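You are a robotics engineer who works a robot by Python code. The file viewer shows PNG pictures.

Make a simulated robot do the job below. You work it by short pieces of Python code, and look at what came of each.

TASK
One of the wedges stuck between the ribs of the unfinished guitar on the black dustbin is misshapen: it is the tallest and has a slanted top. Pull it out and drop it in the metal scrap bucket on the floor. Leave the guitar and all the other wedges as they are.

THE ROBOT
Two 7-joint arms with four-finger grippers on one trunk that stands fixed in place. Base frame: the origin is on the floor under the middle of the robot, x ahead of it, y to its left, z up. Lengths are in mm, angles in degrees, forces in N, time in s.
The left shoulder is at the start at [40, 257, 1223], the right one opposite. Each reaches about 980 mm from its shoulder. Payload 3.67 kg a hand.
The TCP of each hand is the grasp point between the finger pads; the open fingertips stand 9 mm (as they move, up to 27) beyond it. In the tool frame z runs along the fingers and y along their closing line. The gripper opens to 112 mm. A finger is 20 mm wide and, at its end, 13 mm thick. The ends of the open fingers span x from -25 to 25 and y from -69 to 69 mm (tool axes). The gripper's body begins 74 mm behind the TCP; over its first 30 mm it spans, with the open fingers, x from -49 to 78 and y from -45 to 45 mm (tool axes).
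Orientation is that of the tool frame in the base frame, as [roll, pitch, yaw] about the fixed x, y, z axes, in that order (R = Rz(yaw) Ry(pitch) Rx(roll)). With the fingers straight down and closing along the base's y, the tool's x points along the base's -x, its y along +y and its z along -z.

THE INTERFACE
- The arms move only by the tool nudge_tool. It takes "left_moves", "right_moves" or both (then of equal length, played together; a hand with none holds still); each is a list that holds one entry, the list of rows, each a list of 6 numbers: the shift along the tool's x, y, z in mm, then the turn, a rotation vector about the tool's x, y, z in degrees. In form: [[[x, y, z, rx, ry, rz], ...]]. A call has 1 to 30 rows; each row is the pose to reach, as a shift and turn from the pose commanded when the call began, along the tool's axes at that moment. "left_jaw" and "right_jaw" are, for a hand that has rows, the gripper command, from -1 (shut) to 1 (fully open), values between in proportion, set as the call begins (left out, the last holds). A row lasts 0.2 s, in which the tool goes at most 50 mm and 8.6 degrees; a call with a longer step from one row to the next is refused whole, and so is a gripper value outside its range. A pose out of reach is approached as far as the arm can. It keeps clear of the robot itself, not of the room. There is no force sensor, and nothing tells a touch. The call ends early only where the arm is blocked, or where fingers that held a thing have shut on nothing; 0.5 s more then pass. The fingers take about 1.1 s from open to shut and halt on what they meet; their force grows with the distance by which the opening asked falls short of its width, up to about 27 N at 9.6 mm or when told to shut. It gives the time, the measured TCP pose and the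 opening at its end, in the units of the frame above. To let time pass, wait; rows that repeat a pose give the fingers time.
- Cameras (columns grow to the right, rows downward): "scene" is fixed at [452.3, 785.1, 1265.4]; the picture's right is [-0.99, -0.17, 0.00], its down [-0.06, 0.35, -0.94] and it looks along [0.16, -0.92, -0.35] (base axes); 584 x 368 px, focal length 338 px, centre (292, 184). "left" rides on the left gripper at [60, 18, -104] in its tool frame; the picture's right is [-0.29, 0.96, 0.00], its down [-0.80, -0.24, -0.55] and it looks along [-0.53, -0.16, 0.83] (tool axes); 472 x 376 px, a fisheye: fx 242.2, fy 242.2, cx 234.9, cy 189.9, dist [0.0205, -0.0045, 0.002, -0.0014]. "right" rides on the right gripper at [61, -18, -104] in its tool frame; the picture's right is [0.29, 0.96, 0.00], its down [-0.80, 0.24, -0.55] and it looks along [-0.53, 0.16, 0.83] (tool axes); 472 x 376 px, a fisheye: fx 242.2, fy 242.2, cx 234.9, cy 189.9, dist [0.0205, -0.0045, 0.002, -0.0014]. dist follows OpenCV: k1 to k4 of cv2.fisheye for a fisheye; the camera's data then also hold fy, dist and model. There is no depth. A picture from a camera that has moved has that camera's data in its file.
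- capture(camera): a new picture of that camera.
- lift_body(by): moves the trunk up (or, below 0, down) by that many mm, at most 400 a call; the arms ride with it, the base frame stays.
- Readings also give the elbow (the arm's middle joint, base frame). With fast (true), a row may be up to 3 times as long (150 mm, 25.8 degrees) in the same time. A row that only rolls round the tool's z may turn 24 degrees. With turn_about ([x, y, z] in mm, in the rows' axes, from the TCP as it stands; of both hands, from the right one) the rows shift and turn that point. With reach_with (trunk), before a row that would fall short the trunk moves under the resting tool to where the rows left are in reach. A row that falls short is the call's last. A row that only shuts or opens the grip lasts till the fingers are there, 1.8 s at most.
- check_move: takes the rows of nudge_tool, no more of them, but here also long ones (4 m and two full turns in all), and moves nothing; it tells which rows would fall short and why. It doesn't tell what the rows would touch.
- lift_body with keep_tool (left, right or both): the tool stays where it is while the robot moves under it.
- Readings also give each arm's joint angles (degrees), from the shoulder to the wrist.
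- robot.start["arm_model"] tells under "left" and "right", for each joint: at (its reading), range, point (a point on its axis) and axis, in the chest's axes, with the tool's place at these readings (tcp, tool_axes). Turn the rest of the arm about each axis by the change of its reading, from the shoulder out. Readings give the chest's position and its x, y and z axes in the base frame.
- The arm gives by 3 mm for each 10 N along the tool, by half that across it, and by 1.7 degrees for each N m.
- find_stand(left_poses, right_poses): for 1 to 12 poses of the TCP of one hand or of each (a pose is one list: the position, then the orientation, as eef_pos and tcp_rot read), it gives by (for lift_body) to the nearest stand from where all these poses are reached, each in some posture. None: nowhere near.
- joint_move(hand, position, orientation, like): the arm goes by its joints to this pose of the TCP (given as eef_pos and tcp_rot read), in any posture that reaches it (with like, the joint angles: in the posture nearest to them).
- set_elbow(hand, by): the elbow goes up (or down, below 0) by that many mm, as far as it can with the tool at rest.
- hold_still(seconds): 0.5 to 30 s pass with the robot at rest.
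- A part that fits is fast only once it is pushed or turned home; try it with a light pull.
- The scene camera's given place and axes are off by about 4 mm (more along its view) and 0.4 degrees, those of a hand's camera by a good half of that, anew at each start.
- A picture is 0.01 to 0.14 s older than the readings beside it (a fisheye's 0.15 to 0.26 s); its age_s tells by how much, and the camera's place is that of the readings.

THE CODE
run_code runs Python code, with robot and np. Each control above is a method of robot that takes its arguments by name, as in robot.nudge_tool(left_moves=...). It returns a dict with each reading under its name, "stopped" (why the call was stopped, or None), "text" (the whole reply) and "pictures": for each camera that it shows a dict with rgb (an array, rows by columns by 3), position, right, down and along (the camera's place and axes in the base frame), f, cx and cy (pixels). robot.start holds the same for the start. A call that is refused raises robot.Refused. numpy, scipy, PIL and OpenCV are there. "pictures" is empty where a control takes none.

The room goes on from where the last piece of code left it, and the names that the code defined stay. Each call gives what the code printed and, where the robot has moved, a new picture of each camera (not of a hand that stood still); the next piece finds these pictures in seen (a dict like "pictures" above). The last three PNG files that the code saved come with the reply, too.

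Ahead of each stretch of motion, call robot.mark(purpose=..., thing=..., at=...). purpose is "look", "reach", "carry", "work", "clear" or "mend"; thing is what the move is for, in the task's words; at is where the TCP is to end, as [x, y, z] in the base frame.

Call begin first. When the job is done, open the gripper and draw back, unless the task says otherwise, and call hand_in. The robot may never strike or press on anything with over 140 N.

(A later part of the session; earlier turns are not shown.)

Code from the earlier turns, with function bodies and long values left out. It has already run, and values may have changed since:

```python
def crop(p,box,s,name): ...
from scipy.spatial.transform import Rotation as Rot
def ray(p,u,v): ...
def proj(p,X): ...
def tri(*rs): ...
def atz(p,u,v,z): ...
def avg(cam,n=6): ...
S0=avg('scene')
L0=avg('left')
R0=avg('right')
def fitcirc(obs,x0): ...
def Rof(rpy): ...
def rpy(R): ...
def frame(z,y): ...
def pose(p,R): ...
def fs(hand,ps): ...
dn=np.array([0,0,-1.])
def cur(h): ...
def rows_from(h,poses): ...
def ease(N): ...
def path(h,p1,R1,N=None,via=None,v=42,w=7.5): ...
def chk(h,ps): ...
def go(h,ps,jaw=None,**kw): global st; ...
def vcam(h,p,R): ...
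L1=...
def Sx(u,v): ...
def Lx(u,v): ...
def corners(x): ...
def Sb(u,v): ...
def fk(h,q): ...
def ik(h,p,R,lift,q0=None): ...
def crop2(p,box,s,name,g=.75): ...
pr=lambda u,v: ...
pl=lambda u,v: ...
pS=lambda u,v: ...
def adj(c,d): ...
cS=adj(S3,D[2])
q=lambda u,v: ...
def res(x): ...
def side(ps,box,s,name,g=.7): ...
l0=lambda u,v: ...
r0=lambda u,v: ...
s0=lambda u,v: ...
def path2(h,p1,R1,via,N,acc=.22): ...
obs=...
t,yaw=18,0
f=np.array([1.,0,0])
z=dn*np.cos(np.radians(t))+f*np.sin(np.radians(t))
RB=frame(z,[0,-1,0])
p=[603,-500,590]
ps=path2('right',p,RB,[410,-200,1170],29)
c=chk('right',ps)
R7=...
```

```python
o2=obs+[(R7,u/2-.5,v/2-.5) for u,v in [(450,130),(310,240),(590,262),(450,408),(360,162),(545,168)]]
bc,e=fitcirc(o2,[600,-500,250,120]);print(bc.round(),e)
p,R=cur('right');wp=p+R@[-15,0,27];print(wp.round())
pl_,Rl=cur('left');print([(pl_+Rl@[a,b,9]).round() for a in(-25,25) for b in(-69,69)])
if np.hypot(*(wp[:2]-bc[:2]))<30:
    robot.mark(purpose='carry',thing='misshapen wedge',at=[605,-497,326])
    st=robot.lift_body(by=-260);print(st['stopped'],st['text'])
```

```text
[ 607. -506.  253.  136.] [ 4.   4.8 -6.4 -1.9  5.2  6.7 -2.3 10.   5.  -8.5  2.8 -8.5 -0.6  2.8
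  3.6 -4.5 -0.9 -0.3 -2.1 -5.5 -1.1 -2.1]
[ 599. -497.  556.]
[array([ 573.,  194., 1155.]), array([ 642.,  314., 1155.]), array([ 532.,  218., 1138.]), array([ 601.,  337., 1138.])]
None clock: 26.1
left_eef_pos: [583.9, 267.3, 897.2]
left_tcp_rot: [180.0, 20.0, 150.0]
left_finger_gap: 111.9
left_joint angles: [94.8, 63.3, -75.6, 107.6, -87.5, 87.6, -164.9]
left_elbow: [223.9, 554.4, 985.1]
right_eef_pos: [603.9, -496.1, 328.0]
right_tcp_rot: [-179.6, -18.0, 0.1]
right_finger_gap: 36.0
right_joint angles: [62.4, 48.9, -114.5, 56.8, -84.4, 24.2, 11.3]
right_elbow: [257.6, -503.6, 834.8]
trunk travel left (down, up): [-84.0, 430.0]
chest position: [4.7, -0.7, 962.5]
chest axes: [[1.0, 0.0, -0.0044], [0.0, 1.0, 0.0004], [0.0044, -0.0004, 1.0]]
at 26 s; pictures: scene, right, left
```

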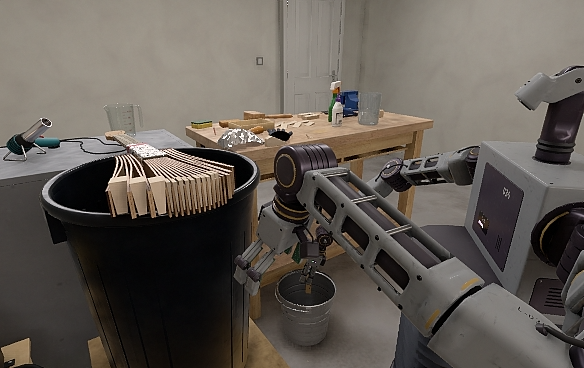

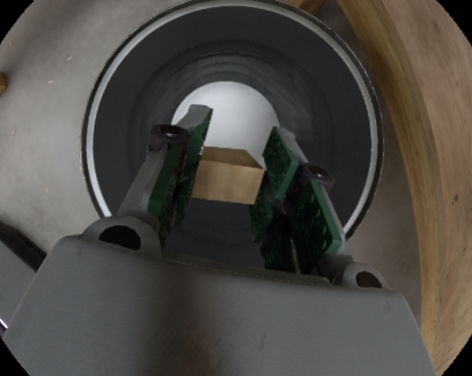

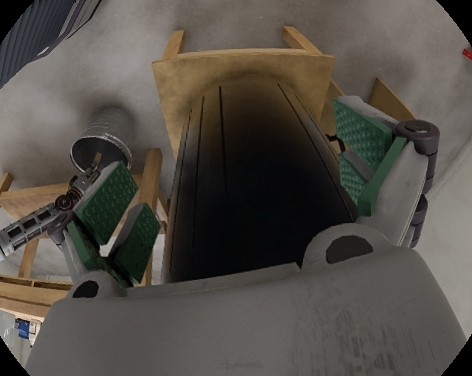

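```python
p,R=cur('right')
robot.mark(purpose='clear',thing='misshapen wedge',at=[float(a) for a in p])
go('right',[(p,R)],jaw=1)
R8=avg('right');crop2(R8,(80,0,390,280),3,'a.png')
```

```text
None clock: 27.1
left_eef_pos: [582.9, 267.4, 895.4]
left_tcp_rot: [180.0, 20.0, 150.0]
left_finger_gap: 111.9
left_joint angles: [94.8, 63.3, -75.6, 107.6, -87.5, 87.6, -164.9]
left_elbow: [223.9, 554.4, 985.1]
right_eef_pos: [603.5, -497.6, 326.9]
right_tcp_rot: [-179.4, -17.9, 0.1]
right_finger_gap: 112.3
right_joint angles: [62.2, 48.8, -114.2, 56.5, -83.9, 24.4, 10.7]
right_elbow: [259.6, -504.5, 831.4]
right joints allow a turn about the tool's z of: [170.0, -180.0]
trunk travel left (down, up): [-84.0, 430.0]
chest position: [4.7, -0.7, 962.5]
chest axes: [[1.0, 0.0, -0.0045], [0.0, 1.0, 0.0004], [0.0045, -0.0004, 1.0]]
at 27 s; pictures: scene, right, a.png
```

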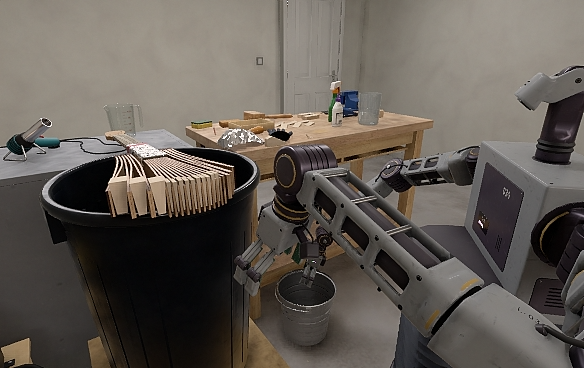

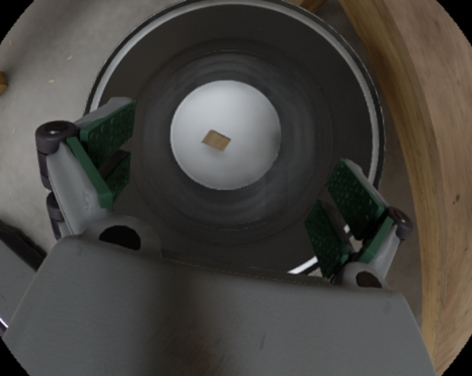

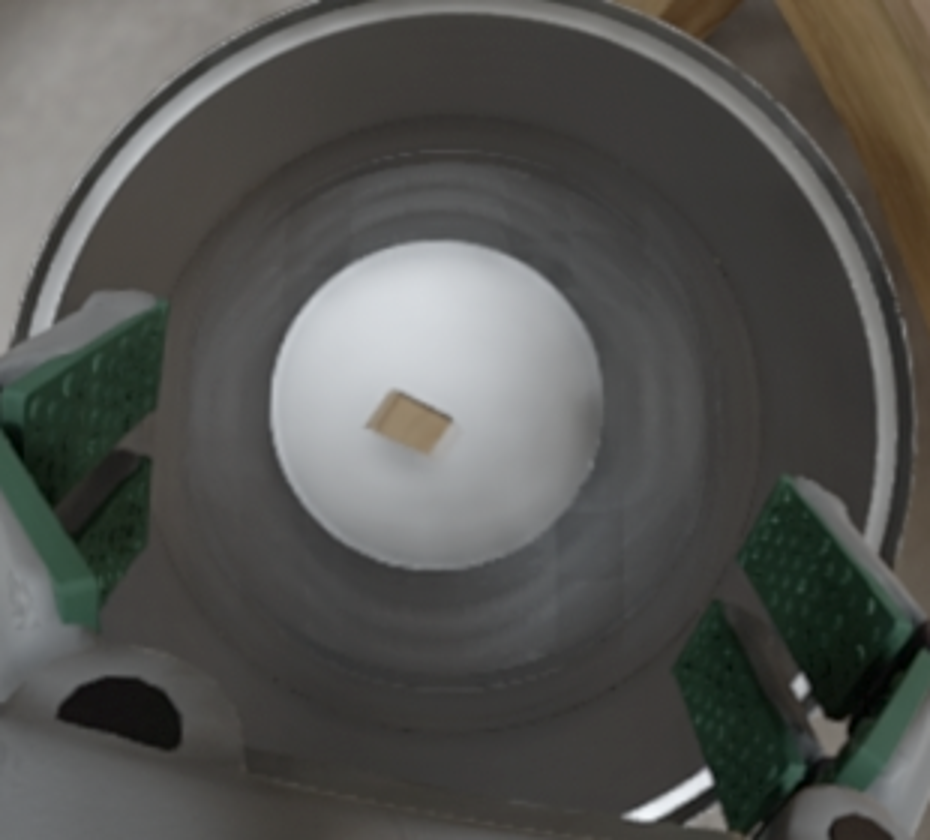

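```python
robot.mark(purpose='clear',thing='metal scrap bucket',at=[604,-497,587])
st=robot.lift_body(by=260);print(st['stopped'],st['text'])
S9=avg('scene');R9=avg('right')
side([S0,S9],(90,115,265,230),4,'a.png');crop2(R9,(140,50,310,220),4,'b.png')
```

```text
None clock: 31.1
left_eef_pos: [583.2, 267.3, 1154.6]
left_tcp_rot: [179.9, 19.8, 150.2]
left_finger_gap: 111.9
left_joint angles: [94.7, 63.4, -75.8, 107.9, -87.6, 87.3, -164.8]
left_elbow: [225.8, 558.3, 1249.9]
right_eef_pos: [604.3, -496.6, 586.2]
right_tcp_rot: [-179.4, -17.9, 0.1]
right_finger_gap: 112.3
right_joint angles: [62.3, 48.5, -115.0, 56.2, -83.0, 24.0, 10.3]
right_elbow: [258.5, -501.6, 1093.3]
trunk travel left (down, up): [-344.0, 170.0]
chest position: [6.7, -1.1, 1222.2]
chest axes: [[1.0, 0.0, -0.0047], [0.0, 1.0, 0.0004], [0.0047, -0.0004, 1.0]]
at 31 s; pictures: scene, right, left, a.png, b.png
```

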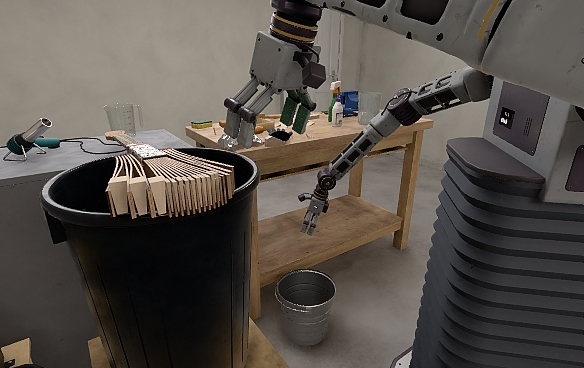

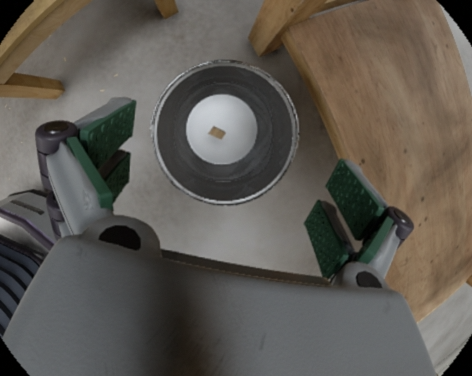

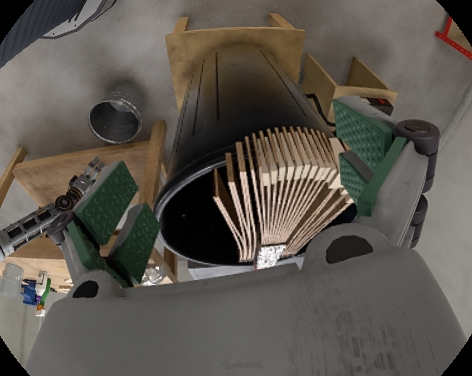

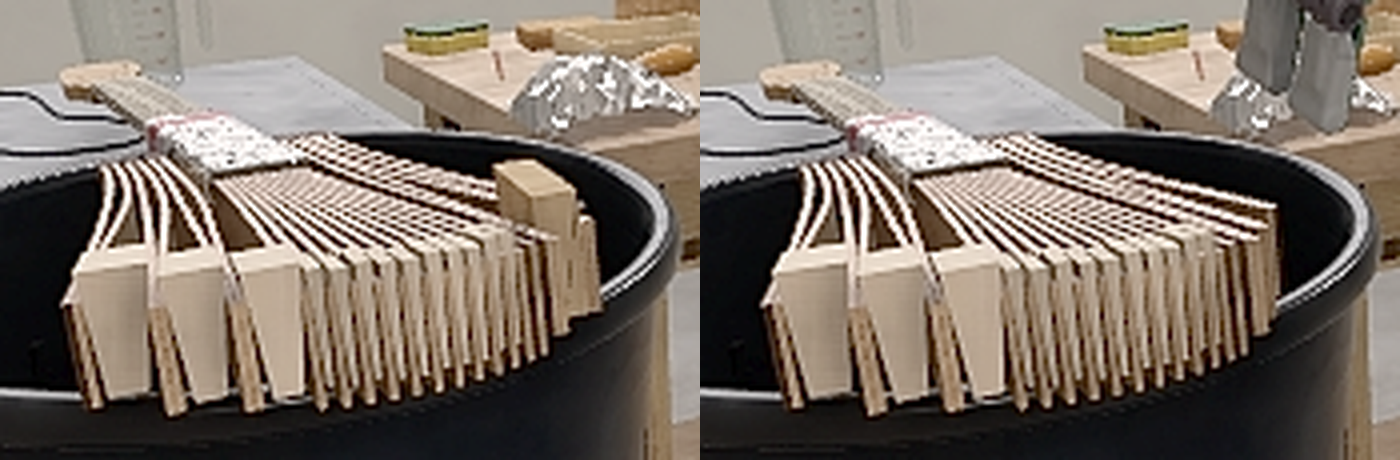

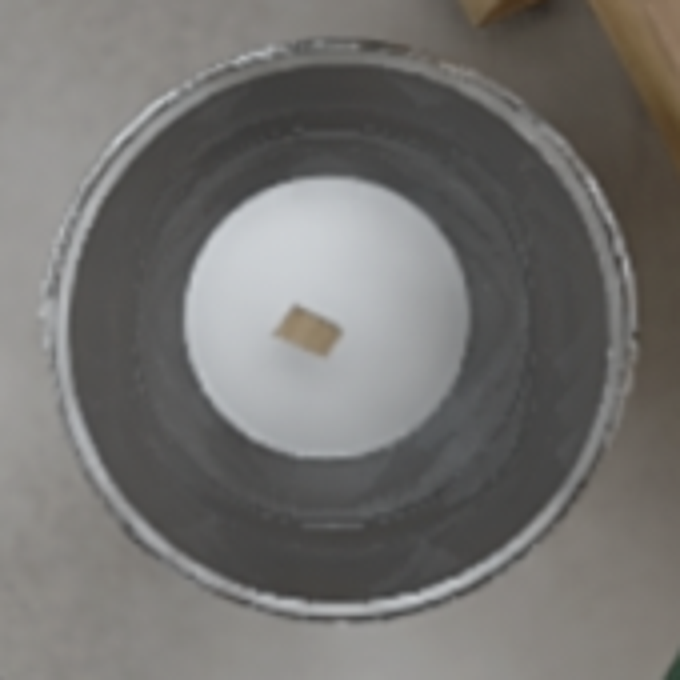

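Request:
hand_in()

```text
Handed in.
```

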